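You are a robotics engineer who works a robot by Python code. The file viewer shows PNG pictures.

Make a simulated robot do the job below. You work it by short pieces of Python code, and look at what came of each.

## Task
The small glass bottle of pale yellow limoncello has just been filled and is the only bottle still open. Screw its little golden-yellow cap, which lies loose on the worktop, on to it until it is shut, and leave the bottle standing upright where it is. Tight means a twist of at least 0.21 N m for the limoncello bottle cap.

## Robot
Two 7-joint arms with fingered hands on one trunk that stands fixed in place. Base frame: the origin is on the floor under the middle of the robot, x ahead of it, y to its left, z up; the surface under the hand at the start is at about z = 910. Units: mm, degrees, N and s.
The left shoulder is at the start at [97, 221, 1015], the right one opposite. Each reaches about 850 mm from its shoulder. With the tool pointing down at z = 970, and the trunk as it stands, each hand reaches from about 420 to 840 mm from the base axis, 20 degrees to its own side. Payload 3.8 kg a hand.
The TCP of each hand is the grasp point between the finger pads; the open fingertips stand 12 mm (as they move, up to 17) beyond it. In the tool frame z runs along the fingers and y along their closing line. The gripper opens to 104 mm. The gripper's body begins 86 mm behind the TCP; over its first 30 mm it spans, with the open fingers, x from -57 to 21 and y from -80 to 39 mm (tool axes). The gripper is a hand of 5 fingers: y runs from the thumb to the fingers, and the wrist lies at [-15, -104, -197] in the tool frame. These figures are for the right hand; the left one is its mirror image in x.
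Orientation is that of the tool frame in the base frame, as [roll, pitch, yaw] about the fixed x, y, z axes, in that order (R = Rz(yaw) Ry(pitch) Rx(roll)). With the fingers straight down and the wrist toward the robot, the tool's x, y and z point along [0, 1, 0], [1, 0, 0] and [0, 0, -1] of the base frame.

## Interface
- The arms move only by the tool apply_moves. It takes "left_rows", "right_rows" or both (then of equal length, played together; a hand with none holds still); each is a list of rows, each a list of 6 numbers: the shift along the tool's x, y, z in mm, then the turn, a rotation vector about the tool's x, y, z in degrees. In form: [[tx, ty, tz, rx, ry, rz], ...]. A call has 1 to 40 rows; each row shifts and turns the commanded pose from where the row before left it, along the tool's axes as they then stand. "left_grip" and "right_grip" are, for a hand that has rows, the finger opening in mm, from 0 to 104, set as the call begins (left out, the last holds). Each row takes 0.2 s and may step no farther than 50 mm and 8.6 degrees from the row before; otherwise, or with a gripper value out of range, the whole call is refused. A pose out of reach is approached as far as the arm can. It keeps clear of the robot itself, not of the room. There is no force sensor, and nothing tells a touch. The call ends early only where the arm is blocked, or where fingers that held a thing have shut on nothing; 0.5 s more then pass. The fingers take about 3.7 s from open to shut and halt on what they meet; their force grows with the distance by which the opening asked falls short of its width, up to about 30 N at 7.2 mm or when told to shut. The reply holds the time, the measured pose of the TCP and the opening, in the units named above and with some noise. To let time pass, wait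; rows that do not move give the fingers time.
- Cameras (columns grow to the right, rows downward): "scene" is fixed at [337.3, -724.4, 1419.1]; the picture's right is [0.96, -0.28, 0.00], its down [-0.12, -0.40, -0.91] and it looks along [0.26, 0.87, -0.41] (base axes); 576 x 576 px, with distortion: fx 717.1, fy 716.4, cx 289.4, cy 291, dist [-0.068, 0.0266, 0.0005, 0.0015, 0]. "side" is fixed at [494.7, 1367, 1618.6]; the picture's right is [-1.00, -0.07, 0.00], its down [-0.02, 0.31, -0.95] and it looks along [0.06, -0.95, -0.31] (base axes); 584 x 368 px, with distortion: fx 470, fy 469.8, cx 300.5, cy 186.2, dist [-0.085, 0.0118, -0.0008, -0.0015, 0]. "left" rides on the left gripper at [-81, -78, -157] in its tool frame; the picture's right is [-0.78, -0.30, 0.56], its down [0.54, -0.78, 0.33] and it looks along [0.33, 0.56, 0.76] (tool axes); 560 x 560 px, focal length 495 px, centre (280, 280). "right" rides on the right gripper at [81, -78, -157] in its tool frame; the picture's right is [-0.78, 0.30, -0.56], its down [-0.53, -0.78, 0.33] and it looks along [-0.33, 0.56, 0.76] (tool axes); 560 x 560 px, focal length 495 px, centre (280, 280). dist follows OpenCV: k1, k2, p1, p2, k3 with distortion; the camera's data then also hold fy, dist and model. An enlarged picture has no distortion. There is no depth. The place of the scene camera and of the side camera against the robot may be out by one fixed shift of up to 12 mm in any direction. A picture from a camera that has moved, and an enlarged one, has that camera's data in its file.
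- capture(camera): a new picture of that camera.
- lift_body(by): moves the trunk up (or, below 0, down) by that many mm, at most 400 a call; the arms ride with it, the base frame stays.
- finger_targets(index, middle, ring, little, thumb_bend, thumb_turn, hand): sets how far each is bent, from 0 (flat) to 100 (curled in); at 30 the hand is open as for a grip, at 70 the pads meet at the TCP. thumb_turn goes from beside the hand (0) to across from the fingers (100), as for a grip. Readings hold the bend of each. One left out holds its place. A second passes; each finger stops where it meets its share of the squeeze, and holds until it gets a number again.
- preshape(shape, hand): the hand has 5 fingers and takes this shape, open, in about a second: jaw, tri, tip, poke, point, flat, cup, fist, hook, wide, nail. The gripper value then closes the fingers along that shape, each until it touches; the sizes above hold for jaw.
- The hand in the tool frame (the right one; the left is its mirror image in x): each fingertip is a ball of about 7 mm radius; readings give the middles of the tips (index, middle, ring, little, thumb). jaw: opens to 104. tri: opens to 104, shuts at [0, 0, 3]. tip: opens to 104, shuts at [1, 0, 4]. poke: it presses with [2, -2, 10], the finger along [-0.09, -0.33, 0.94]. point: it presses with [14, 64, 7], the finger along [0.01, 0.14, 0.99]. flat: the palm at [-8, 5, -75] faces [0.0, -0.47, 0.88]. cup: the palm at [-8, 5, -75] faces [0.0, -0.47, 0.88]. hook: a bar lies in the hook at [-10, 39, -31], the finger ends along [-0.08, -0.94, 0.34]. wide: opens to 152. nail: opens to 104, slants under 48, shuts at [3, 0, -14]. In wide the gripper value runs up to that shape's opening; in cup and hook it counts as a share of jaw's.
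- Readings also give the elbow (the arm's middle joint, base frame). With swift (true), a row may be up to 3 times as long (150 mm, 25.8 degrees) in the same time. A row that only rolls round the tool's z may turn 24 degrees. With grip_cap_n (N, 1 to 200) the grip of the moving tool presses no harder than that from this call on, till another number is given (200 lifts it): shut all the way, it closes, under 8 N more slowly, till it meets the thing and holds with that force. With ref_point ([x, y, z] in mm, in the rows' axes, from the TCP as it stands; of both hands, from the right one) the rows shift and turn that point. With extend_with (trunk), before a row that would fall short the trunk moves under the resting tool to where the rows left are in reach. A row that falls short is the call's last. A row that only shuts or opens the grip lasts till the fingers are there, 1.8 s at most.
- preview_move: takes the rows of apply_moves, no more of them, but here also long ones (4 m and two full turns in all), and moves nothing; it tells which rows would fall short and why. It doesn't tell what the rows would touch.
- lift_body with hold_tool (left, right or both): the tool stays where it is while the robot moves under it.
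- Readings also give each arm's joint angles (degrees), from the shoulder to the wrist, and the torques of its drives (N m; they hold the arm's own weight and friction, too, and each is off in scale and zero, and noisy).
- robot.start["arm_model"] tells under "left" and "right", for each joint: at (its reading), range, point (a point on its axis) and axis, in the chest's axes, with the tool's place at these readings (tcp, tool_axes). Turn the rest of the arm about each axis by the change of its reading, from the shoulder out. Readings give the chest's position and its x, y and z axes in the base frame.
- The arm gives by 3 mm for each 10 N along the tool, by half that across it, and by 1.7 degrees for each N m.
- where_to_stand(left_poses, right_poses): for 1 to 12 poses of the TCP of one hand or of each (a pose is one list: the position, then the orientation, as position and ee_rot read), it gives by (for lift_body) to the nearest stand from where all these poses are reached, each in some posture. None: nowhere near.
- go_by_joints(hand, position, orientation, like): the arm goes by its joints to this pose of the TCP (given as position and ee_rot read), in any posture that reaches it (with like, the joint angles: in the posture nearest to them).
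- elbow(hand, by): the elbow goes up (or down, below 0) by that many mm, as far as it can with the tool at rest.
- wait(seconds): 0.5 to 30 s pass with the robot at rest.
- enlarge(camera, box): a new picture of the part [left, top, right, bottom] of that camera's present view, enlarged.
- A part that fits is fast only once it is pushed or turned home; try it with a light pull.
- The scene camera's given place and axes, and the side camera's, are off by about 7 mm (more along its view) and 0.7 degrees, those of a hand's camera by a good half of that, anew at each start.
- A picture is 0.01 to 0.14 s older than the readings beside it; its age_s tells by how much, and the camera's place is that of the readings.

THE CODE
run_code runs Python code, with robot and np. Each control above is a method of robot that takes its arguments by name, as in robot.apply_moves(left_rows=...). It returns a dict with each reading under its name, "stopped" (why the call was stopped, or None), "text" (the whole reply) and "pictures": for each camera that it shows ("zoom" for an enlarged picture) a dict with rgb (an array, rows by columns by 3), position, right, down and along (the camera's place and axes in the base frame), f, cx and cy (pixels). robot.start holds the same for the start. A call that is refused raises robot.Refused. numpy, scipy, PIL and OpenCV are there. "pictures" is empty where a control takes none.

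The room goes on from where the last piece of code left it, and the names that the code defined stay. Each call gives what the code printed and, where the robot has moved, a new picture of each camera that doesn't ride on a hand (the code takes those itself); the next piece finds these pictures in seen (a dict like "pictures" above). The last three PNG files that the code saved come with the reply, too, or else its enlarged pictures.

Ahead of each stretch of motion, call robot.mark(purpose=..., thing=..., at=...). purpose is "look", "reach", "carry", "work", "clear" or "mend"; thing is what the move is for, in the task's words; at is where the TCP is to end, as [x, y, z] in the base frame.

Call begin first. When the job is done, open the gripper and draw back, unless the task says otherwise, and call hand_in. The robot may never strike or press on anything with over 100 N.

Request:
begin()

```text
The code runs in /workdir/runs/start0.
clock: 0.0
left_position: [548.5, 96.5, 1210.1]
left_ee_rot: [180.0, 0.0, 90.1]
left_gripper_width: 103.9
left_shape: jaw
left_bend: [30.0, 30.0, 30.0, 30.0, 30.0, 97.0]
left_fingertips: [[-6.0, 58.1, 3.2], [11.3, 59.5, 3.7], [28.7, 60.5, -0.3], [42.6, 56.7, -19.0], [0.2, -59.6, 1.8]]
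left_joint angles: [136.1, 21.5, -57.1, 72.7, 71.9, -115.2, 44.7]
left_joint torques: [13.75, 1.43, 3.62, -2.46, -0.3, 0.45, 0.08]
left_elbow: [337.0, 306.9, 1161.3]
right_position: [483.0, -261.8, 1257.7]
right_ee_rot: [179.9, 0.1, 90.0]
right_gripper_width: 103.7
right_shape: jaw
right_bend: [30.0, 30.0, 30.0, 30.0, 30.0, 97.0]
right_fingertips: [[5.8, 58.3, 3.1], [-11.2, 58.7, 4.0], [-27.9, 59.0, 0.0], [-43.7, 56.7, -18.8], [0.5, -59.0, 2.2]]
right_joint angles: [153.7, 45.4, -71.9, 76.2, -89.5, 115.2, -148.1]
right_joint torques: [9.99, -4.13, 3.78, -1.83, -0.45, -0.59, 0.02]
right_elbow: [249.8, -409.1, 1182.3]
trunk travel left (down, up): [-111.0, 346.0]
chest position: [58.7, -0.3, 1026.3]
chest axes: [[0.9519, -0.0002, -0.3064], [0.0002, 1.0, 0.0], [0.3064, -0.0001, 0.9519]]
at 0 s; pictures: scene, side
```

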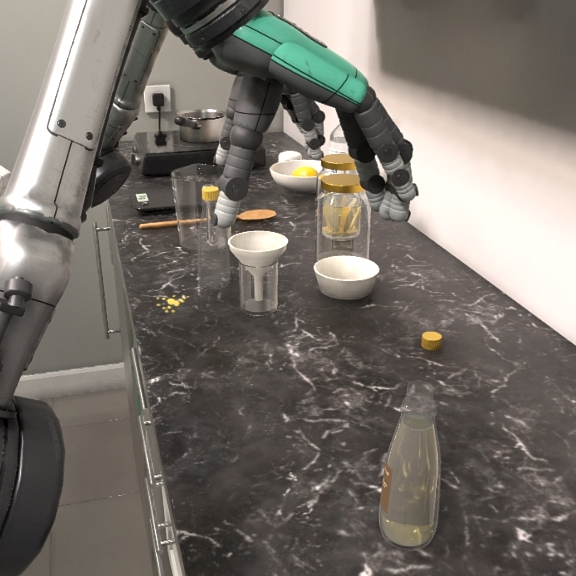

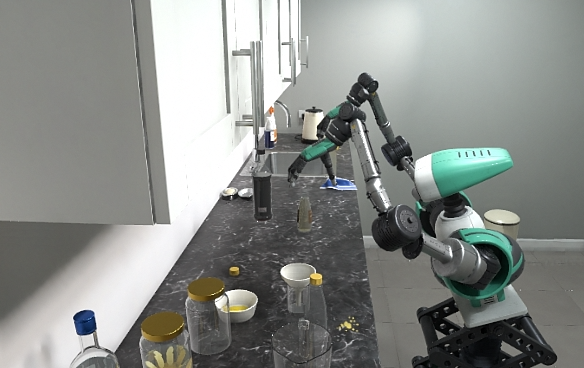

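```python
from PIL import Image
import cv2, json
print(robot.start.keys())
print(robot.start['arm_model'])
def save(p,n): Image.fromarray(np.asarray(p['rgb']).astype(np.uint8)).save(n)
z1=robot.enlarge(camera='scene',box=[310,360,510,560])['pictures']['zoom']; save(z1,'a.png')
L0=robot.capture(camera='left')['pictures']['left']; save(L0,'b.png')
R0=robot.capture(camera='right')['pictures']['right']; save(R0,'c.png')
for p in (z1,L0,R0,robot.start['pictures']['scene'],robot.start['pictures']['side']): print({k:v for k,v in p.items() if k!='rgb'})
```

```text
dict_keys(['stopped', 'text', 'clock', 'left_position', 'left_ee_rot', 'left_gripper_width', 'left_shape', 'left_bend', 'left_fingertips', 'left_joint angles', 'left_joint torques', 'left_elbow', 'right_position', 'right_ee_rot', 'right_gripper_width', 'right_shape', 'right_bend', 'right_fingertips', 'right_joint angles', 'right_joint torques', 'right_elbow', 'trunk travel left (down, up)', 'chest position', 'chest axes', 'pictures', 'arm_model'])
{'left': {'at': [136.06, 21.48, -57.11, 72.66, 71.9, -115.17, 44.7], 'range': [[-66.0, 170.0], [-23.0, 147.0], [-147.0, 147.0], [2.0, 144.0], [-164.0, 164.0], [-115.0, 115.0], [-172.0, 172.0]], 'point': [[39.6, 152.1, 0.2], [39.6, 221.1, 0.2], [96.1, 253.2, 58.9], [222.8, 305.0, 213.6], [245.0, 255.4, 308.1], [250.0, 113.4, 480.0], [295.0, 113.4, 448.4]], 'axis': [[0.0, -1.0, 0.0], [-0.7203, 0.0, 0.6937], [-0.6455, -0.3662, -0.6702], [0.7428, -0.5053, -0.4392], [-0.0226, 0.6367, -0.7708], [-0.4052, -0.7106, -0.5751], [-0.8176, 0.0001, 0.5759]], 'slides': [False, False, False, False, False, False, False], 'tcp': [409.9, 98.4, 324.3], 'tool_axes': [[0.0003, 1.0, 0.0002], [0.9519, -0.0003, 0.3064], [0.3064, 0.0001, -0.9519]]}, 'right': {'at': [153.72, 45.35, -71.94, 76.16, -89.53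, 115.16, -148.08], 'range': [[-66.0, 170.0], [-23.0, 147.0], [-147.0, 147.0], [2.0, 144.0], [-164.0, 164.0], [-115.0, 115.0], [-172.0, 172.0]], 'point': [[39.6, -152.0, 0.2], [39.6, -221.1, 0.2], [66.8, -283.4, 55.4], [131.0, -409.0, 206.2], [149.8, -384.0, 310.7], [170.9, -277.2, 505.4], [215.9, -277.2, 473.7]], 'axis': [[0.0, -1.0, 0.0], [0.8968, 0.0, -0.4425], [0.311, -0.7114, 0.6302], [-0.9502, -0.2179, 0.2228], [0.095, 0.4786, 0.8729], [-0.3046, 0.8488, -0.4322], [0.8174, 0.0, -0.5761]], 'slides': [False, False, False, False, False, False, False], 'tcp': [330.7, -262.2, 349.5], 'tool_axes': [[-0.0001, 1.0, -0.0001], [0.952, 0.0001, 0.3061], [0.3061, 0.0, -0.952]]}}
{'position': array([ 337.3, -724.4, 1419.1]), 'right': array([ 0.9594, -0.2819,  0.    ]), 'down': array([-0.1163, -0.3959, -0.9109]), 'along': array([ 0.2568,  0.874 , -0.4126]), 'f': 2027.0, 'cx': -56.9, 'cy': -195.5, 'age_s': 0.102}
{'position': array([ 472.4,   17.7, 1365.7]), 'right': array([-0.297 , -0.7762, -0.5562]), 'down': array([-0.7763,  0.5354, -0.3328]), 'along': array([ 0.5561,  0.3329, -0.7615]), 'f': 495.3, 'cx': 280.0, 'cy': 280.0, 'age_s': 0.052}
{'position': array([ 404.4, -181. , 1415.3]), 'right': array([ 0.2966, -0.7767,  0.5557]), 'down': array([-0.7772, -0.5345, -0.3321]), 'along': array([ 0.5549, -0.3334, -0.7621]), 'f': 495.3, 'cx': 280.0, 'cy': 280.0, 'age_s': 0.025}
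{'position': array([ 337.3, -724.4, 1419.1]), 'right': array([ 0.9594, -0.2819,  0.    ]), 'down': array([-0.1163, -0.3959, -0.9109]), 'along': array([ 0.2568,  0.874 , -0.4126]), 'f': 717.1, 'cx': 289.4, 'cy': 291.0, 'fy': 716.4, 'dist': array([-0.068 ,  0.0266,  0.0005,  0.0015,  0.    ]), 'model': 'radial', 'age_s': 0.102}
{'position': array([ 494.7, 1367. , 1618.6]), 'right': array([-0.9977, -0.0671,  0.    ]), 'down': array([-0.021 ,  0.3125, -0.9497]), 'along': array([ 0.0637, -0.9475, -0.3132]), 'f': 470.0, 'cx': 300.5, 'cy': 186.2, 'fy': 469.8, 'dist': array([-0.085 ,  0.0118, -0.0008, -0.0015,  0.    ]), 'model': 'radial', 'age_s': 0.085}
at 0 s; pictures: a.png, b.png, c.png
```

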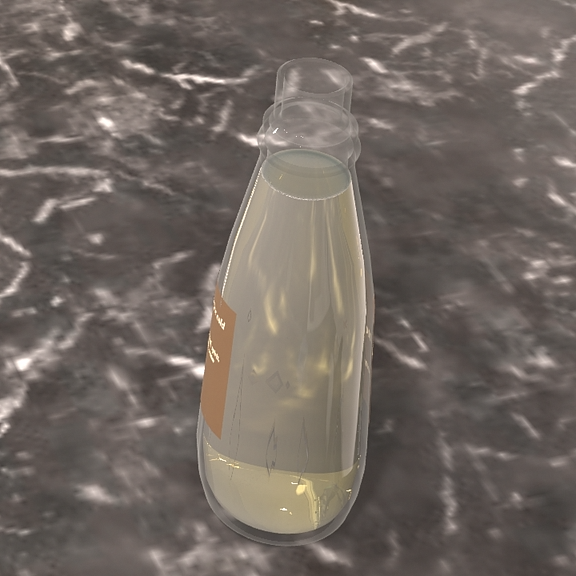

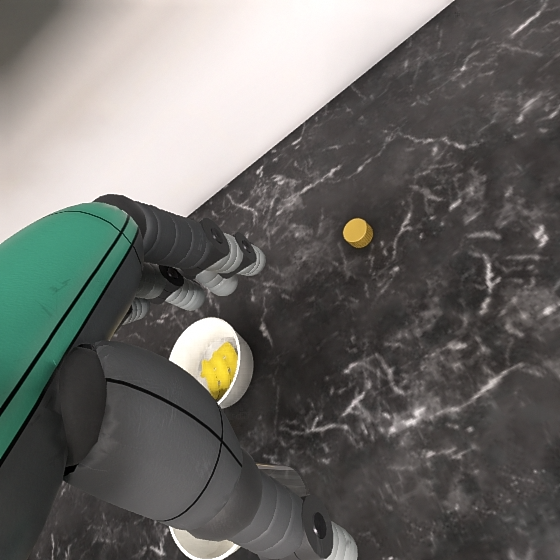

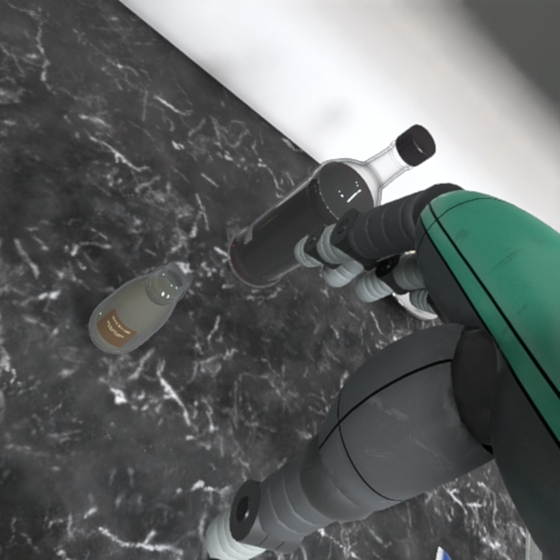

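```python
def zoom(cam,box,n=None):
    p=robot.enlarge(camera=cam,box=box)['pictures']['zoom']
    if n: save(p,n)
    return p
zc_s=zoom('scene',[402,311,462,371])
zc_l=zoom('left',[328,203,388,263])
zc_d=zoom('side',[210,246,260,296])
zb_s=zoom('scene',[380,365,460,445])
zb_r=zoom('right',[80,245,200,365])
zb_d=zoom('side',[275,183,335,243])
def cat(ps,n):
    ims=[np.asarray(p['rgb']).astype(np.uint8) for p in ps]
    h=max(i.shape[0] for i in ims)
    ims=[np.pad(i,((0,h-i.shape[0]),(0,0),(0,0))) for i in ims]
    print([i.shape for i in ims])
    Image.fromarray(np.hstack(ims)).save(n)
cat([zc_s,zc_l,zc_d],'a.png');cat([zb_s,zb_r,zb_d],'b.png')
zo=zoom('side',[200,60,480,340],'c.png')
```

```text
[(576, 576, 3), (576, 560, 3), (576, 584, 3)]
[(576, 576, 3), (576, 560, 3), (576, 584, 3)]
at 0 s; pictures: a.png, b.png, c.png
```

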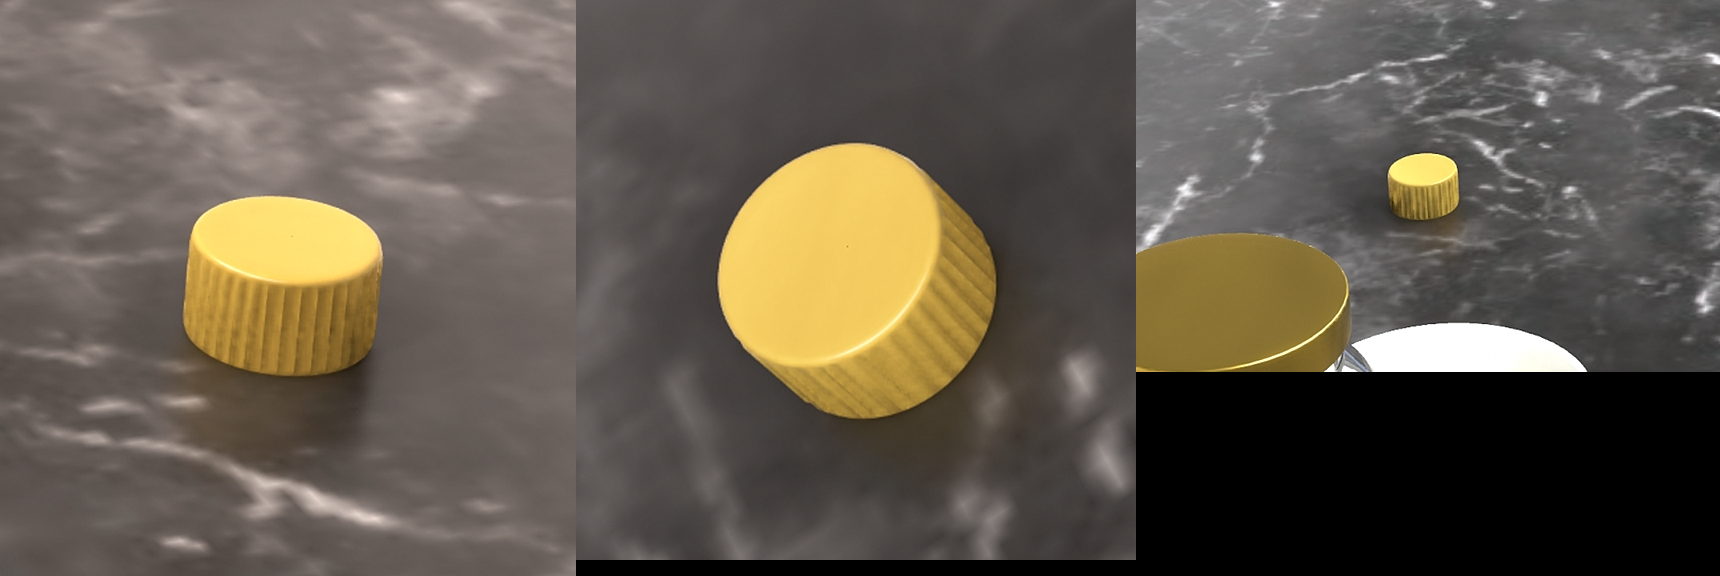

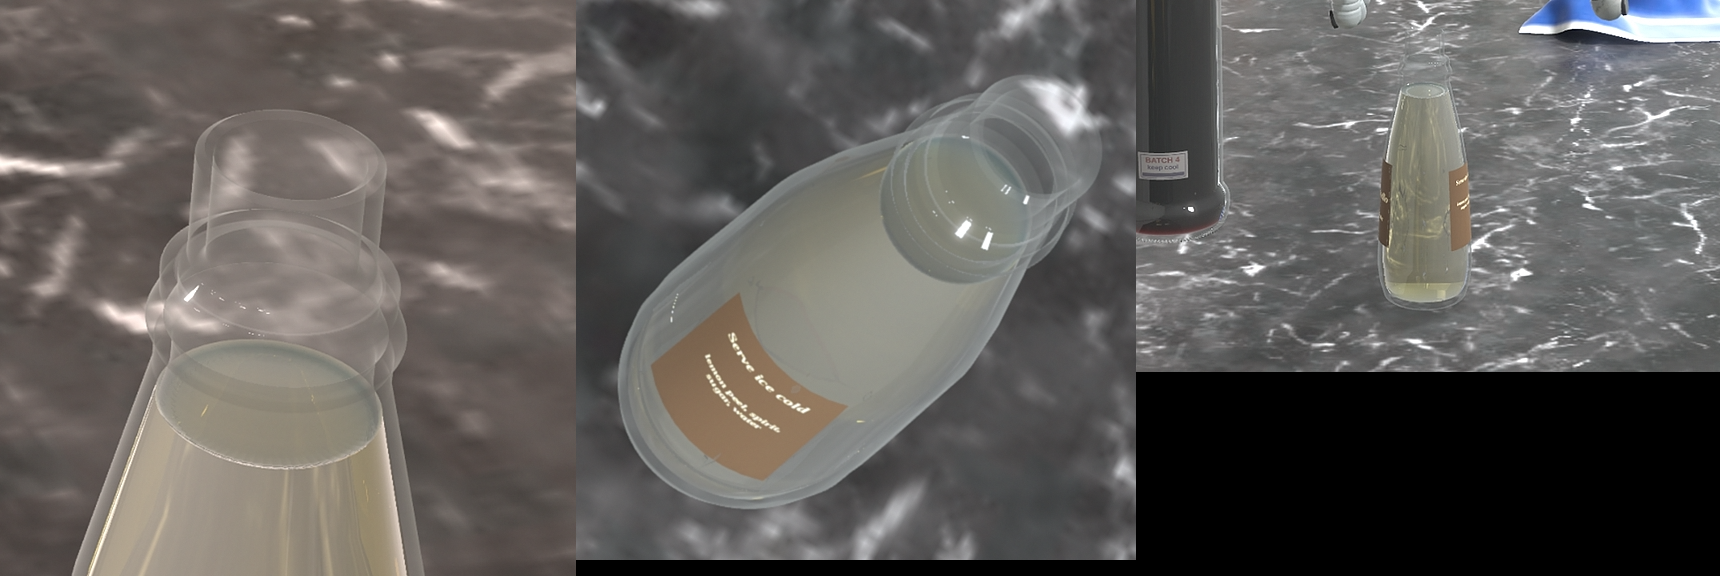

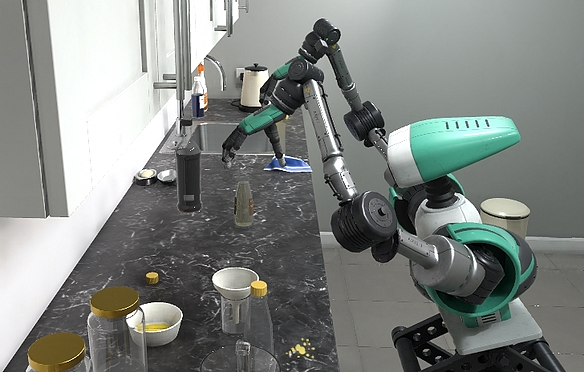

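```python
from scipy.spatial.transform import Rotation as Rot
from scipy.optimize import least_squares
np.set_printoptions(precision=2,suppress=True,linewidth=160)
def ray(p,u,v):
    if p.get('dist') is not None:
        K=np.array([[p['f'],0,p['cx']],[0,p.get('fy',p['f']),p['cy']],[0,0,1.]])
        x,y=cv2.undistortPoints(np.array([[[u,v]]],float),K,np.array(p['dist'],float))[0,0]
    else: x,y=(u-p['cx'])/p['f'],(v-p['cy'])/p['f']
    d=np.array(p['along'])+x*np.array(p['right'])+y*np.array(p['down'])
    return np.array(p['position'],float),d/np.linalg.norm(d)
def proj(p,X):
    d=np.atleast_2d(X)-p['position']
    z=d@p['along'];x=d@p['right']/z;y=d@p['down']/z
    if p.get('dist') is not None:
        k1,k2,p1,p2,k3=p['dist'];r2=x*x+y*y;s=1+k1*r2+k2*r2*r2
        x,y=x*s+2*p1*x*y+p2*(r2+2*x*x),y*s+p1*(r2+2*y*y)+2*p2*x*y
    return np.c_[p['cx']+p['f']*x,p['cy']+p.get('fy',p['f'])*y].squeeze()
def onz(p,u,v,z):
    o,d=ray(p,u,v);return o+d*(z-o[2])/d[2]
def tri(*obs):
    A=np.zeros((3,3));b=np.zeros(3);rs=[ray(*o) for o in obs]
    for o,d in rs:
        M=np.eye(3)-np.outer(d,d);A+=M;b+=M@o
    X=np.linalg.solve(A,b)
    return X,np.array([np.linalg.norm(np.cross(X-o,d)) for o,d in rs])
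print('cap top',tri((zc_s,286,239),(zc_l,830-576,254),(zc_d,1423-1136,169)))
print('cap top',tri((zc_s,286,239),(zc_l,830-576,254)))
for z in (922,926,930): print(z,onz(zc_s,286,239,z),onz(zc_l,254,254,z),onz(zc_d,287,169,z))
print('mouth',tri((zb_s,290,159),(zb_r,1036-576,138)))
print('mouth',tri((zb_s,290,159),(zb_r,1036-576,138),(zb_d,1425-1136,38)))
print('base',onz(z1,279,482,910),onz(zb_r,735-576,400,910),onz(zb_d,290,293,910))
print('dark',onz(R0,260,255,910),onz(zb_d,40,220,910))
S0=robot.start['pictures']['scene'];D0=robot.start['pictures']['side']
print('dark top',tri((R0,420,140),(D0,259,165)))
print('bowl',onz(S0,347,285,910),'funnel',onz(S0,258,305,910),'bottle',onz(S0,214,288,910))
print(zc_s['f'],zc_l['f'],zb_s['f'],zb_r['f'],zb_d['f'])
print('wall',onz(R0,120,0,910),onz(R0,310,160,910),onz(L0,455,0,910),onz(L0,200,210,910))
print('edge',onz(S0,190,570,910),onz(S0,125,300,910))
```

```text
cap top (array([788.56, 101.14, 930.19]), array([6.54, 2.99, 5.56]))
cap top (array([795.07, 104.9 , 926.14]), array([3.27, 3.27]))
922 [803.35 114.64 922.  ] [794.06 105.73 922.  ] [786.02  88.39 922.  ]
926 [799.6  107.89 926.  ] [791.16 104.94 926.  ] [784.35  95.74 926.  ]
930 [795.85 101.14 930.  ] [788.26 104.14 930.  ] [782.68 103.08 930.  ]
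mouth (array([ 596.1 , -245.04, 1085.04]), array([1.2, 1.2]))
mouth (array([ 594.14, -243.64, 1080.84]), array([5.33, 3.11, 8.05]))
base [ 604.9  -230.99  910.  ] [ 597.79 -246.81  910.  ] [ 587.47 -250.43  910.  ]
dark [ 787.53 -362.03  910.  ] [ 754.95 -356.24  910.  ]
dark top (array([ 782.45, -358.78, 1157.26]), array([28.83, 28.83]))
bowl [758.25 350.04 910.  ] funnel [588.66 314.85 910.  ] bottle [531.94 403.13 910.  ]
6833.2 4622.7 5107.3 2311.3 2905.6
wall [1006.61  -33.77  910.  ] [ 997.96 -376.69  910.  ] [ 999.21 -126.74  910.  ] [993.14 296.83 910.  ]
edge [ 387.65 -224.24  910.  ] [378.57 396.81 910.  ]
at 0 s; pictures: none, as the robot has not moved
```

```python
AM=robot.start['arm_model']
CH_p=np.array(robot.start['chest position']);CH_R=np.array(robot.start['chest axes']).T
def fk(h,q,cp=None,cR=None):
    cp=CH_p if cp is None else cp; cR=CH_R if cR is None else cR
    m=AM[h];R=np.eye(3);t=np.zeros(3);pts=[]
    for i in range(7):
        a=np.array(m['axis'][i]);a=a/np.linalg.norm(a);p=np.array(m['point'][i])
        pts.append(cp+cR@(R@p+t))
        Ri=cv2.Rodrigues(a*np.radians(q[i]-m['at'][i]))[0]
        t=t+R@(p-Ri@p);R=R@Ri
    return cp+cR@(R@np.array(m['tcp'])+t),cR@R@np.array(m['tool_axes']).T,np.array(pts)
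for h in ('left','right'):
    print(fk(h,AM[h]['at']))
def Rdown(az): # tool y points to azimuth az
    return Rot.from_euler('xyz',[180,0,90+az],degrees=True).as_matrix()
def ik(h,P,Rm,q0,cp=None,cR=None,w=0.02):
    lo,hi=np.array(AM[h]['range']).T
    q0=np.clip(q0,lo+1e-3,hi-1e-3)
    def f(q):
        p,R,_=fk(h,q,cp,cR)
        return np.r_[p-P,200*cv2.Rodrigues(R@Rm.T)[0].ravel(),w*(q-q0)]
    s=least_squares(f,q0,bounds=(lo,hi),max_nfev=60)
    return s.x,np.linalg.norm(s.fun[:6])
B=np.array([596,-245,1085.])
for h in ('left','right'):
  for dz in (0,150):
    cp=CH_p+[0,0,dz]
    print(h,dz)
    a0=-40 if h=='left' else 0
    qs,e=ik(h,B,Rdown(a0),np.array(AM[h]['at']),cp)
    for sg in (1,-1):
        q=qs
        for k in range(0,200,20):
            q,e=ik(h,B,Rdown(a0+sg*k),q,cp)
            print('  ',a0+sg*k,q.round(0),round(e,1),fk(h,q,cp)[2][3].round(0))
            if e>3:break
```

```text
(array([ 548.27,   97.99, 1209.41]), array([[ 0.,  1.,  0.],
       [ 1., -0.,  0.],
       [ 0., -0., -1.]]), array([[  96.49,  151.79, 1014.36],
       [  96.5 ,  220.79, 1014.36],
       [ 168.28,  252.87, 1052.92],
       [ 336.29,  304.63, 1161.36],
       [ 386.37,  255.02, 1244.51],
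       [ 443.77,  113.  , 1406.61],
       [ 476.92,  113.  , 1362.74]]))
(array([ 480.53, -262.6 , 1257.66]), array([[ 0.,  1., -0.],
       [ 1., -0.,  0.],
       [-0., -0., -1.]]), array([[  96.43, -152.31, 1014.36],
       [  96.41, -221.41, 1014.36],
       [ 139.2 , -283.72, 1058.57],
       [ 246.5 , -409.35, 1182.44],
       [ 296.42, -384.36, 1276.16],
       [ 376.18, -277.58, 1455.03],
       [ 409.3 , -277.59, 1411.06]]))
left 0
   -40 [140. -23. -90.  27. 106. -71.  15.] 13.6 [ 315.   79. 1150.]
   -40 [140. -23. -90.  27. 106. -71.  15.] 13.6 [ 315.   79. 1150.]
left 150
   -40 [112. -17. -70.  48.  65. -73.  25.] 0.0 [ 366.  108. 1194.]
   -20 [115. -21. -74.  46.  58. -79.  47.] 0.0 [ 356.   89. 1204.]
   0 [124. -23. -90.  46.  70. -80.  70.] 11.3 [ 343.   79. 1237.]
   -40 [112. -17. -70.  48.  65. -73.  25.] 0.0 [ 366.  108. 1194.]
   -60 [110. -18. -64.  42.  74. -71.  -2.] 0.0 [ 364.  103. 1189.]
   -80 [120. -23. -87.  23. 117. -68. -35.] 3.4 [ 347.   80. 1222.]
right 0
   0 [ 134.   53.  -79.   91.  -96.   92. -143.] 0.0 [ 274. -435. 1108.]
   20 [ 131.   54.  -75.   87.  -87.   88. -165.] 0.0 [ 273. -441. 1097.]
   40 [ 116.   52.  -56.   89.  -90.   93. -172.] 39.8 [ 290. -437. 1060.]
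   0 [ 134.   53.  -79.   91.  -96.   92. -143.] 0.0 [ 274. -435. 1108.]
   -20 [ 137.   48.  -83.   91. -103.  100. -123.] 0.0 [ 284. -420. 1121.]
   -40 [ 138.   43.  -86.   87. -107.  110. -105.] 0.0 [ 298. -397. 1134.]
   -60 [ 145.   36.  -98.   80. -102.  115.  -88.] 0.0 [ 302. -368. 1164.]
   -80 [ 154.   25. -117.   69.  -86.  115.  -74.] 0.0 [ 297. -322. 1203.]
   -100 [ 158.   11. -140.   56.  -65.  115.  -65.] 0.0 [ 299. -260. 1223.]
   -120 [ 159.    9. -147.   55.  -54.  115.  -48.] 24.9 [ 296. -252. 1227.]
right 150
   0 [ 123.   63.  -88.  108. -105.   76. -134.] 0.0 [ 249. -469. 1206.]
   20 [ 120.   65.  -85.  104.  -94.   69. -160.] 0.0 [ 240. -475. 1198.]
   40 [ 115.   65.  -79.  104.  -90.   69. -172.] 33.3 [ 243. -475. 1188.]
   0 [ 123.   63.  -88.  108. -105.   76. -134.] 0.0 [ 249. -469. 1206.]
   -20 [ 124.   58.  -90.  108. -112.   87. -112.] 0.0 [ 268. -454. 1215.]
   -40 [ 125.   52.  -91.  104. -114.   99.  -93.] 0.0 [ 292. -432. 1224.]
   -60 [ 125.   45.  -92.   98. -113.  110.  -76.] 0.0 [ 315. -406. 1230.]
   -80 [ 131.   37. -102.   88. -103.  115.  -58.] 0.0 [ 329. -375. 1256.]
   -100 [ 138.   28. -116.   77.  -87.  115.  -43.] 0.0 [ 336. -337. 1288.]
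   -120 [ 141.   19. -129.   64.  -69.  115.  -32.] 0.0 [ 343. -297. 1305.]
   -140 [ 143.   10. -147.   52.  -47.  115.  -23.] 1.3 [ 349. -257. 1309.]
   -160 [ 142.   13. -147.   51.  -38.  115.   -5.] 15.6 [ 349. -270. 1305.]
at 0 s; pictures: none, as the robot has not moved
```

```python
zk=zoom('side',[120,0,400,240],'a.png')
zh=zoom('scene',[190,0,440,250],'b.png')
im=np.asarray(z1['rgb']).astype(np.uint8).copy()
im=cv2.resize(im,None,fx=2,fy=2,interpolation=cv2.INTER_CUBIC)
th=np.linspace(0,2*np.pi,90)
def circ(c,r,R=np.eye(3)): return np.array(c)+np.c_[r*np.cos(th),r*np.sin(th),0*th]@R.T
for z,r in ((905,26),(930,28.5),(980,28.5),(1020,24),(1085,11.8)):
    uv=proj(z1,circ([597,-245,z],r))*2
    cv2.polylines(im,[uv.round().astype(np.int32)],True,(255,0,0),1)
Image.fromarray(im).save('c.png')
```

```text
at 0 s; pictures: a.png, b.png, c.png
```

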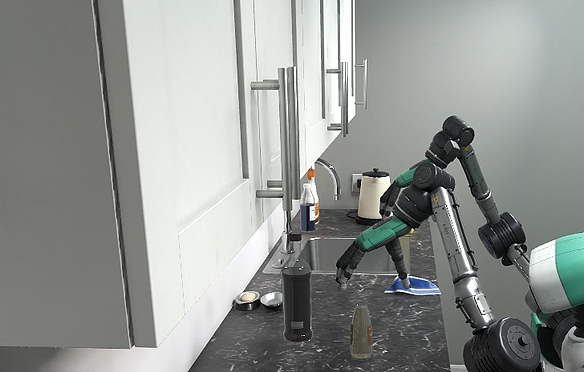

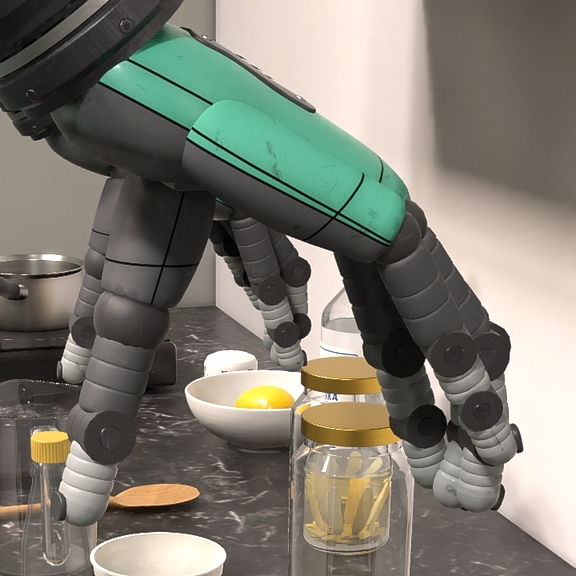

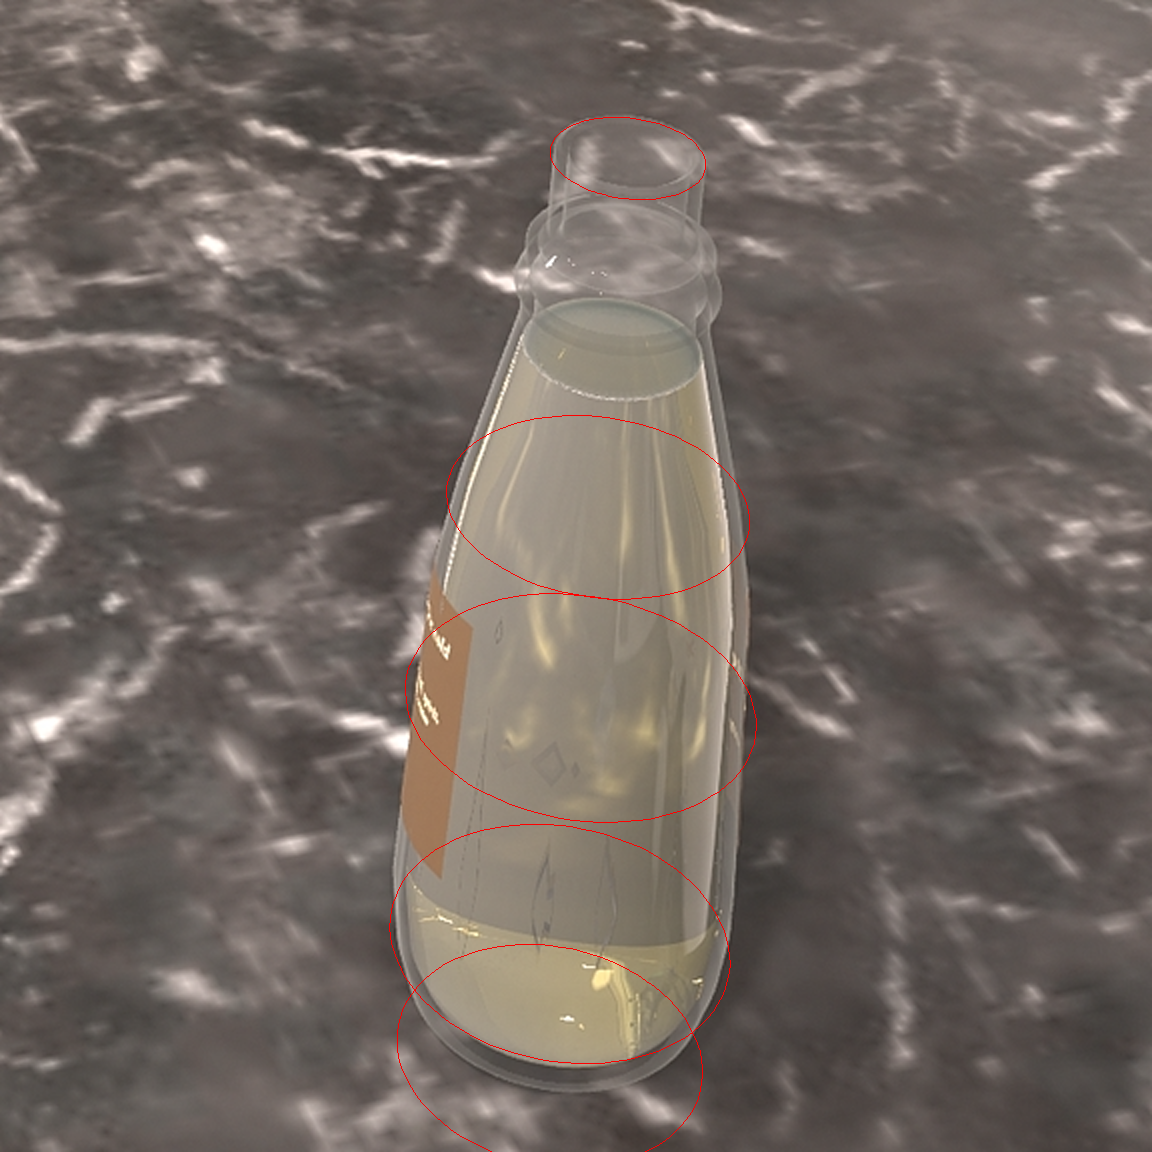

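```python
def pose(P,R): return [float(x) for x in np.r_[P,Rot.from_matrix(R).as_euler('xyz',degrees=True)]]
C=np.array([792,105,927.])
for az in (0,15,25,35,50):
    for tx,ty in ((0,0),(10,0),(-10,0)):
        R=Rdown(az)@Rot.from_rotvec(np.radians([tx,ty,0])).as_matrix()
        r=robot.where_to_stand(right_poses=[pose(C,R)])
        print(az,tx,R[:,2].round(2),r['text'].replace('\n',' | ')[:300])
```

```text
0 0 [ 0. -0. -1.] by: None
0 10 [-0.17  0.   -0.98] by: None
0 -10 [ 0.17 -0.   -0.98] by: None
15 0 [ 0.  0. -1.] by: None
15 10 [-0.17 -0.04 -0.98] by: None
15 -10 [ 0.17  0.04 -0.98] by: None
25 0 [ 0.  0. -1.] by: None
25 10 [-0.16 -0.07 -0.98] by: None
25 -10 [ 0.16  0.07 -0.98] by: None
35 0 [ 0.  0. -1.] by: None
35 10 [-0.14 -0.1  -0.98] by: None
35 -10 [ 0.14  0.1  -0.98] by: None
50 0 [ 0.  0. -1.] by: None
50 10 [-0.11 -0.13 -0.98] by: None
50 -10 [ 0.11  0.13 -0.98] by: None
at 0 s; pictures: scene, side
```

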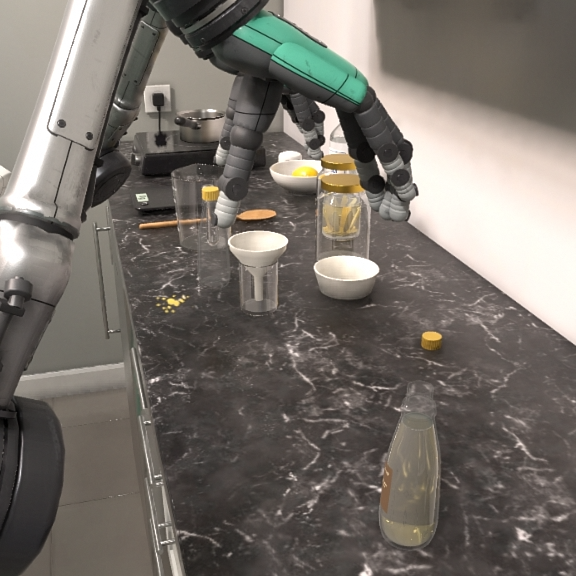

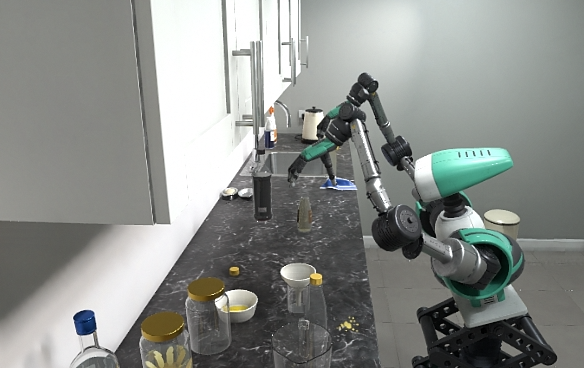

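```python
for az in (-50,-30,-10,0,15):
    r=robot.where_to_stand(left_poses=[pose(C,Rdown(az))]);print('cap',az,r['text'])
for az in range(40,-131,-10):
    r=robot.where_to_stand(left_poses=[pose(B,Rdown(az))]);print('bottle',az,r['text'])
for a,b in ((-20,-60),(-10,-70),(0,-80),(10,-90),(20,-100)):
    r=robot.where_to_stand(left_poses=[pose(B,Rdown(az)) for az in np.linspace(a,b,5)]);print(a,b,r['text'])
    r=robot.where_to_stand(left_poses=[pose(B,Rdown(az)) for az in np.linspace(a,b,5)]+[pose(C,Rdown(-10))]);print(' +cap',r['text'])
for tx in (-20,-30,-40):
    R=Rdown(25)@Rot.from_rotvec(np.radians([tx,0,0])).as_matrix()
    print(tx,robot.where_to_stand(right_poses=[pose(C,R)])['text'])
def rel(P0,R0_,P1,R1): return [float(x) for x in np.r_[R0_.T@(P1-P0),Rot.from_matrix(R0_.T@R1).as_rotvec(degrees=True)]]
def getp(r,h): return np.array(r[h+'_position']),Rot.from_euler('xyz',r[h+'_ee_rot'],degrees=True).as_matrix()
PL,RL=getp(robot.start,'left');PR,RR=getp(robot.start,'right')
print(robot.preview_move(left_rows=[rel(PL,RL,C,Rdown(-10)),rel(C,Rdown(-10),B,Rdown(-30))])['text'])
print(robot.preview_move(right_rows=[rel(PR,RR,C,Rdown(25))])['text'])
```

```text
cap -50 by: None
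cap -30 by: None
cap -10 by: None
cap 0 by: None
cap 15 by: None
bottle 40 by: None
bottle 30 by: None
bottle 20 by: None
bottle 10 by: None
bottle 0 by: None
bottle -10 by: None
bottle -20 by: None
bottle -30 by: None
bottle -40 by: None
bottle -50 by: None
bottle -60 by: None
bottle -70 by: None
bottle -80 by: None
bottle -90 by: None
bottle -100 by: None
bottle -110 by: None
bottle -120 by: None
bottle -130 by: None
-20 -60 by: None
 +cap by: None
-10 -70 by: None
 +cap by: None
0 -80 by: None
 +cap by: None
10 -90 by: None
 +cap by: None
20 -100 by: None
 +cap by: None
-20 by: -100.0
-30 by: -100.0
-40 by: -100.0
left hand would fall short: row 2 (row 2: joint 2 at its end (1 is at the shoulder); short by 49.0 mm and 2.0 degrees; no clear posture reaches the last pose from here; it does with the tool turned by [-8.0, -13.0, 0.0] degrees about the base axes; with extend_with the robot looks for a place from which the rows are in reach)
left fingertips at the last pose, as now bent (base frame): [[643.0, -278.0, 1081.0], [652.0, -263.0, 1080.0], [661.0, -249.0, 1084.0], [666.0, -235.0, 1103.0], [544.0, -214.0, 1082.0]]
right hand would fall short: row 1 (row 1: joint 7 at its end (1 is at the shoulder); short by 75.0 mm and 3.0 degrees; no clear posture reaches the last pose from here; it does with the tool turned by [13.0, -27.0, 0.0] degrees about the base axes; with extend_with the robot looks for a place from which the rows are in reach)
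right fingertips at the last pose, as now bent (base frame): [[839.0, 135.0, 924.0], [847.0, 120.0, 923.0], [855.0, 105.0, 927.0], [859.0, 90.0, 946.0], [736.0, 80.0, 925.0]]
at 0 s; pictures: scene, side
```

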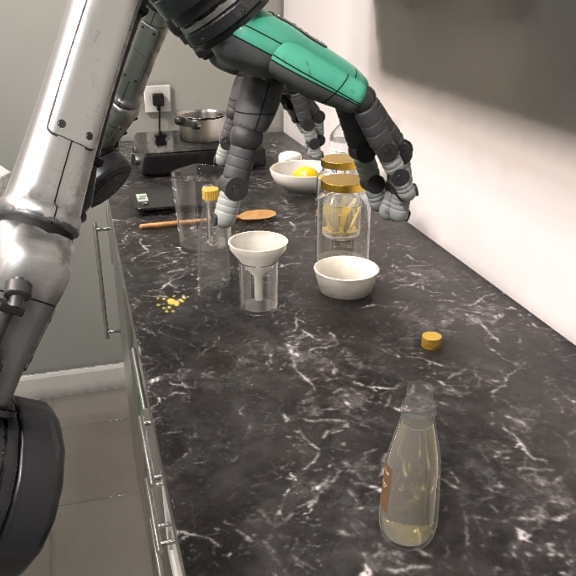

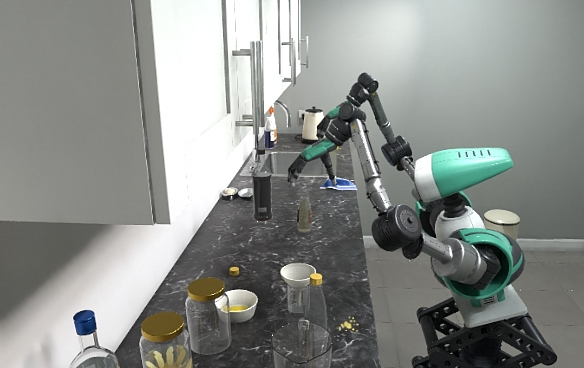

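```python
for x in range(560,861,30):
    print('L',x,robot.where_to_stand(left_poses=[pose([x,105,927],Rdown(-10))])['text'],' R',robot.where_to_stand(right_poses=[pose([x,105,927],Rdown(25))])['text'])
for x in (700,730,760,792):
    for tx in (0,-10):
        R=Rdown(20)@Rot.from_rotvec(np.radians([tx,0,0])).as_matrix()
        print(x,tx,robot.preview_move(right_rows=[rel(PR,RR,np.array([x,105,927.]),R)])['text'].split('\n')[0])
```

```text
L 560 by: 0.0  R by: 0.0
L 590 by: 0.0  R by: 0.0
L 620 by: 0.0  R by: 0.0
L 650 by: 0.0  R by: 0.0
L 680 by: 0.0  R by: 0.0
L 710 by: 0.0  R by: None
L 740 by: -100.0  R by: None
L 770 by: -100.0  R by: None
L 800 by: None  R by: None
L 830 by: None  R by: None
L 860 by: None  R by: None
700 0 every row is in reach
700 -10 every row is in reach
730 0 every row is in reach
730 -10 every row is in reach
760 0 right hand would fall short: row 1 (row 1: the arm is stretched; short by 28.0 mm and 1.0 degrees; no clear posture reaches the last pose from here; it does with the tool turned by [27.0, -13.0, 0.0] degrees about the base axes; with extend_with the robot looks for a place from which the rows are in reach)
760 -10 every row is in reach
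792 0 right hand would fall short: row 1 (row 1: the arm is stretched; short by 75.0 mm and 3.0 degrees; no clear posture reaches the last pose from here; it does with the tool turned by [10.0, -28.0, 0.0] degrees about the base axes; with extend_with the robot looks for a place from which the rows are in reach)
792 -10 right hand would fall short: row 1 (row 1: the arm is stretched; short by 18.0 mm and 1.0 degrees; the last pose is in reach with the trunk moved by -50.0 mm; with extend_with the robot looks for a place from which the rows are in reach)
at 0 s; pictures: scene, side
```

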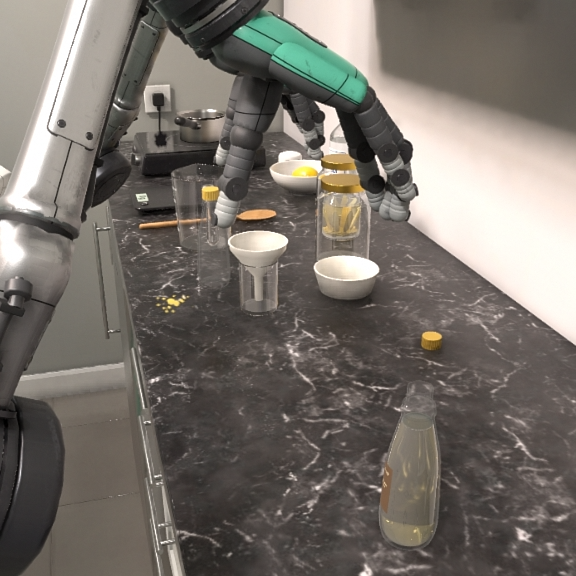

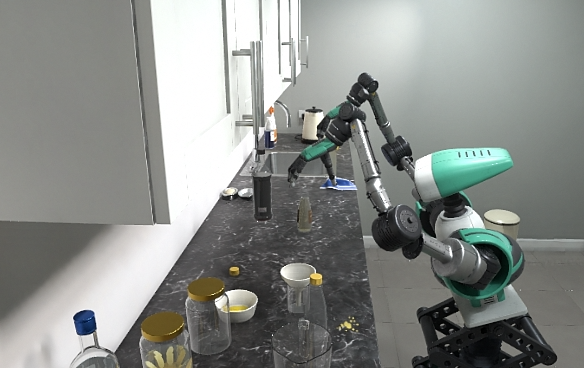

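```python
import re,time
def Rt(az,tx=0,ty=0): return Rdown(az)@Rot.from_rotvec(np.radians([tx,ty,0])).as_matrix()
def short(t):
    t=t.split('\n')[0]
    if 'every row' in t: return 'OK'
    a=re.search(r'short by ([\d.]+)',t);b=re.search(r'trunk moved by ([-\d.]+)',t)
    return (a.group(1) if a else '?')+(' trunk'+b.group(1) if b else '')+(' posture' if 'another posture' in t else '')
t0=time.time()
for tx,ty in ((0,0),(-2,0),(-4,0),(-6,0),(0,8),(0,-8),(-3,8),(-3,-8),(0,14),(-4,14)):
    print(tx,ty,[(az,short(robot.preview_move(right_rows=[rel(PR,RR,C,Rt(az,tx,ty))])['text'])) for az in (0,10,20,30,40)])
print(time.time()-t0)
```

```text
0 0 [(0, '82.0'), (10, '76.0'), (20, '75.0'), (30, '84.0'), (40, '125.0')]
-2 0 [(0, '72.0'), (10, '64.0'), (20, '64.0'), (30, '74.0'), (40, '116.0')]
-4 0 [(0, '61.0'), (10, '54.0'), (20, '52.0'), (30, '62.0'), (40, '108.0')]
-6 0 [(0, '52.0'), (10, '42.0'), (20, '41.0'), (30, '49.0'), (40, '97.0')]
0 8 [(0, '64.0'), (10, '64.0'), (20, '72.0'), (30, '87.0'), (40, '134.0')]
0 -8 [(0, '99.0'), (10, '86.0'), (20, '78.0'), (30, '80.0'), (40, '114.0')]
-3 8 [(0, '47.0'), (10, '47.0'), (20, '55.0'), (30, '74.0'), (40, '122.0')]
-3 -8 [(0, '84.0'), (10, '71.0'), (20, '60.0'), (30, '62.0'), (40, '98.0')]
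0 14 [(0, '47.0'), (10, '56.0'), (20, '70.0'), (30, '93.0'), (40, '139.0')]
-4 14 [(0, '29.0'), (10, '33.0'), (20, '45.0'), (30, '74.0'), (40, '125.0')]
17.612598180770874
at 0 s; pictures: scene, side
```

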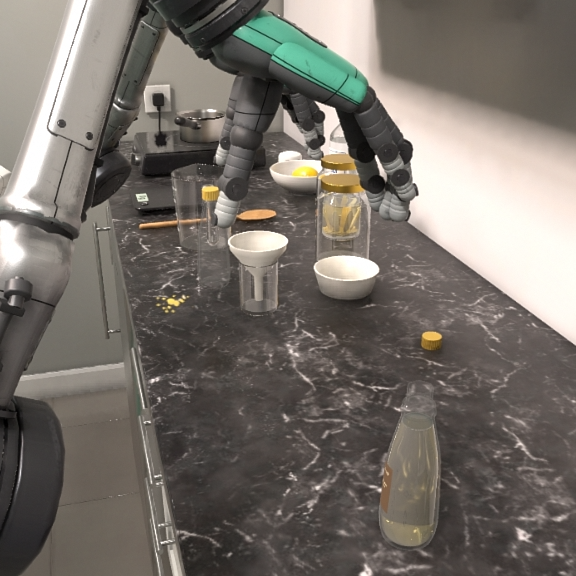

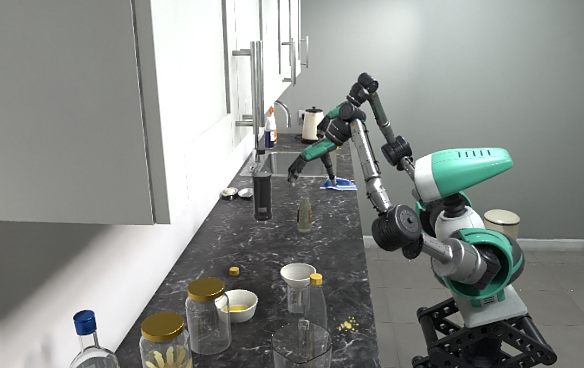

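```python
def onx(p,u,v,x):
    o,d=ray(p,u,v);return o+d*(x-o[0])/d[0]
for x in (630,660,690): print(onx(zk,158,347,x),onx(zk,355,120,x),'handle',onx(zk,292,210,x-35),onx(zk,345,135,x-35))
def Rside(a,pitch):
    a=np.radians(a);z=np.array([np.cos(a),np.sin(a),0]);x=np.array([0,0,-1.]);y=np.cross(z,x)
    return np.c_[x,y,z]@Rot.from_rotvec([0,np.radians(pitch),0]).as_matrix()
for a in (-50,-65,-80,-95):
    for pitch in (10,20):
        q,e=ik('left',np.array([596,-245,975.]),Rside(a,pitch),np.array([100,0,-70,80,0,0,0.]))
        pts=fk('left',q)[2]
        print(a,pitch,q.round(0),round(e,1),pts[3].round(0),pts[5].round(0),pts[6].round(0))
for az in (-25,-15,-5,5):
    q,e=ik('left',C,Rdown(az),np.array(AM['left']['at']));print(az,q.round(0),e.round(1),fk('left',q)[2][3],short(robot.preview_move(left_rows=[rel(PL,RL,C+[8,0,0],Rdown(az))])['text']),short(robot.preview_move(left_rows=[rel(PL,RL,C+[0,0,60],Rdown(az))])['text']))
```

```text
[ 630.   1004.97 1462.34] [ 630.   -641.46 1446.08] handle [ 595.    732.39 1483.66] [ 595.    132.12 1487.42]
[ 660.   924.7 1427.7] [  660.   -1086.8   1407.82] handle [ 625.    542.58 1443.29] [ 625.   -237.24 1448.18]
[ 690.    844.42 1393.05] [  690.   -1532.13  1369.57] handle [ 655.    352.77 1402.93] [ 655.   -606.6  1408.95]
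-50 10 [ 54. -23. -51.  90. -39. -67. 127.] 0.0 [265.  86. 816.] [ 389. -161.  994.] [ 443. -173.  987.]
-50 20 [ 62. -23. -51.  88. -29. -78. 121.] 0.0 [292.  85. 842.] [ 394. -166. 1028.] [ 445. -177. 1013.]
-65 10 [ 47. -23. -41.  95. -22. -54. 104.] 0.0 [245.  89. 798.] [ 418. -111.  994.] [ 466. -136.  987.]
-65 20 [ 55. -23. -42.  94. -17. -66. 100.] 0.0 [271.  89. 819.] [ 421. -117. 1028.] [ 468. -140. 1013.]
-80 10 [ 48. -23. -32.  95.   5. -50.  79.] 0.0 [249.  92. 799.] [459. -69. 994.] [ 499. -106.  987.]
-80 20 [ 54. -23. -33.  93.   3. -61.  78.] 0.0 [271.  92. 817.] [ 460.  -76. 1028.] [ 500. -110. 1013.]
-95 10 [ 61.  -9. -36.  88.  38. -45.  72.] 0.0 [309. 157. 822.] [509. -40. 994.] [538. -86. 987.]
-95 20 [ 66.  -9. -37.  87.  35. -55.  73.] 0.0 [326. 156. 843.] [ 509.  -46. 1028.] [ 538.  -90. 1013.]
-25 [112.   5. -61.  23.  70. -69. -10.] 0.1 [ 387.65  220.67 1051.38] 6.0 trunk-50.0 15.0
-15 [111.   8. -65.  31.  65. -69.   6.] 0.0 [ 388.11  235.41 1044.2 ] OK 5.0 trunk-50.0
-5 [112.   8. -68.  34.  61. -71.  20.] 0.0 [ 388.04  235.86 1044.65] OK OK
5 [113.   7. -71.  34.  57. -73.  32.] 0.0 [ 387.98  226.96 1048.13] OK OK
at 0 s; pictures: scene, side
```

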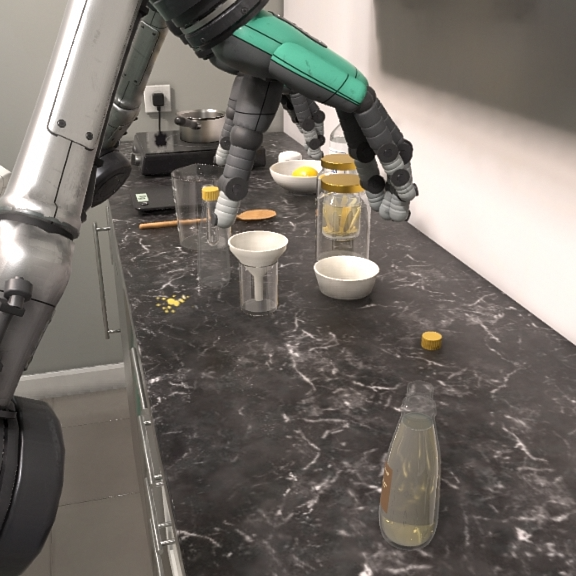

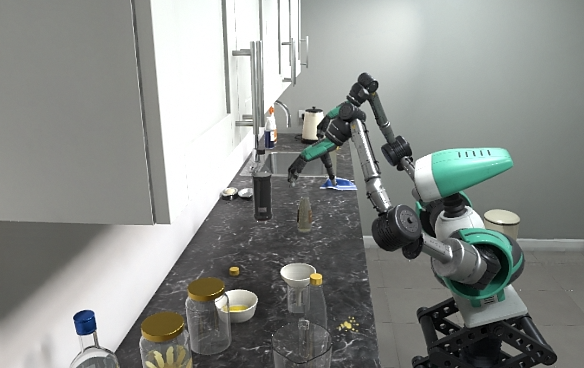

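```python
from scipy.interpolate import PchipInterpolator,CubicSpline
from scipy.spatial.transform import Slerp
CMD={'left':(PL.copy(),Rdown(0)),'right':(PR.copy(),Rdown(0))}
LAST=robot.start;LOG=[]
def plan(h,wps,n=None,v=30,w=6.5,ease=True):
    Ps=np.array([CMD[h][0]]+[np.array(p,float) for p,_ in wps]);Rs=Rot.from_matrix([CMD[h][1]]+[r for _,r in wps])
    d=np.maximum(np.linalg.norm(np.diff(Ps,axis=0),axis=1)/v,np.degrees((Rs[:-1].inv()*Rs[1:]).magnitude())/w)+1e-6
    s=np.r_[0,np.cumsum(d)]
    if n is None: n=max(2,int(np.ceil(s[-1]*(1.25 if ease else 1))))
    t=np.arange(1,n+1)/n
    if ease: t=0.5*t+0.5*(3*t*t-2*t**3)
    t=np.clip(t*s[-1],0,s[-1])
    return list(zip(PchipInterpolator(s,Ps)(t),Slerp(s,Rs)(t).as_matrix()))
def rows_of(h,poses):
    rows=[];P,R=CMD[h]
    for P1,R1 in poses: rows.append(rel(P,R,P1,R1));P,R=P1,R1
    return rows
def report(r,hs):
    print('t',r['clock'],'stopped',r['stopped'],'chest',r['chest position'])
    for h in hs:
        P,R=getp(r,h)
        print(h,'P',P,'err',P-CMD[h][0],'rot err',Rot.from_matrix(R@CMD[h][1].T).as_rotvec(degrees=True),'w',r[h+'_gripper_width'],'elbow',r[h+'_elbow'])
        print('  q',r[h+'_joint angles'],'tau',r[h+'_joint torques']);print('  tips',r[h+'_fingertips'],'bend',r[h+'_bend'])
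    ex=[l for l in r['text'].split('\n') if not re.match(r'(clock|left_|right_|trunk travel|chest)',l)]
    if ex: print(ex)
def go(left=None,right=None,**kw):
    global LAST
    a={}
    if left: a['left_rows']=rows_of('left',left)
    if right: a['right_rows']=rows_of('right',right)
    r=robot.apply_moves(**a,**kw)
    if left: CMD['left']=left[-1]
    if right: CMD['right']=right[-1]
    LAST=r;LOG.append(r);report(r,[h for h,x in (('left',left),('right',right)) if x])
    return r
robot.mark(purpose='reach',thing='limoncello bottle cap',at=[792,105,929])
pl=plan('left',[([680,102,1075],Rdown(-2)),([788,104,985],Rdown(-3))],v=36)
print(robot.preview_move(left_rows=rows_of('left',pl))['text'])
r=go(left=pl,left_grip=60)
rL1=r
L1=robot.capture(camera='left')['pictures']['left'];save(L1,'a.png')
uv=proj(L1,C);print(uv)
zl1=zoom('left',[int(uv[0]-60),int(uv[1]-60),int(uv[0]+60),int(uv[1]+60)],'b.png')
zs1=zoom('scene',[340,200,520,380],'c.png')
```

```text
every row is in reach
left fingertips at the last pose, as now bent (base frame): [[846.0, 97.0, 981.0], [848.0, 114.0, 980.0], [850.0, 130.0, 984.0], [847.0, 146.0, 1003.0], [729.0, 109.0, 982.0]]
t 3.1 stopped None chest [58.6, -0.2, 1028.0]
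left P [789.9 107.3 983. ] err [ 1.9  3.3 -2. ] rot err [-0.09  0.11 -0.1 ] w 60.0 elbow [379.8, 208.1, 1082.8]
  q [119.3, 2.4, -69.9, 22.3, 65.1, -72.9, 16.4] tau [19.34, 2.38, 1.28, 0.47, -0.08, 0.62, 0.09]
  tips [[-5.8, 36.9, 3.7], [11.0, 36.8, 3.9], [27.4, 38.3, -0.1], [42.5, 40.4, -12.3], [0.5, -38.0, 3.1]] bend [47.0, 47.0, 47.0, 47.0, 47.0, 100.0]
["left joints allow a turn about the tool's z of: [10.0, -10.0]"]
[349.73 388.26]
at 3 s; pictures: scene, side, a.png, b.png, c.png
```

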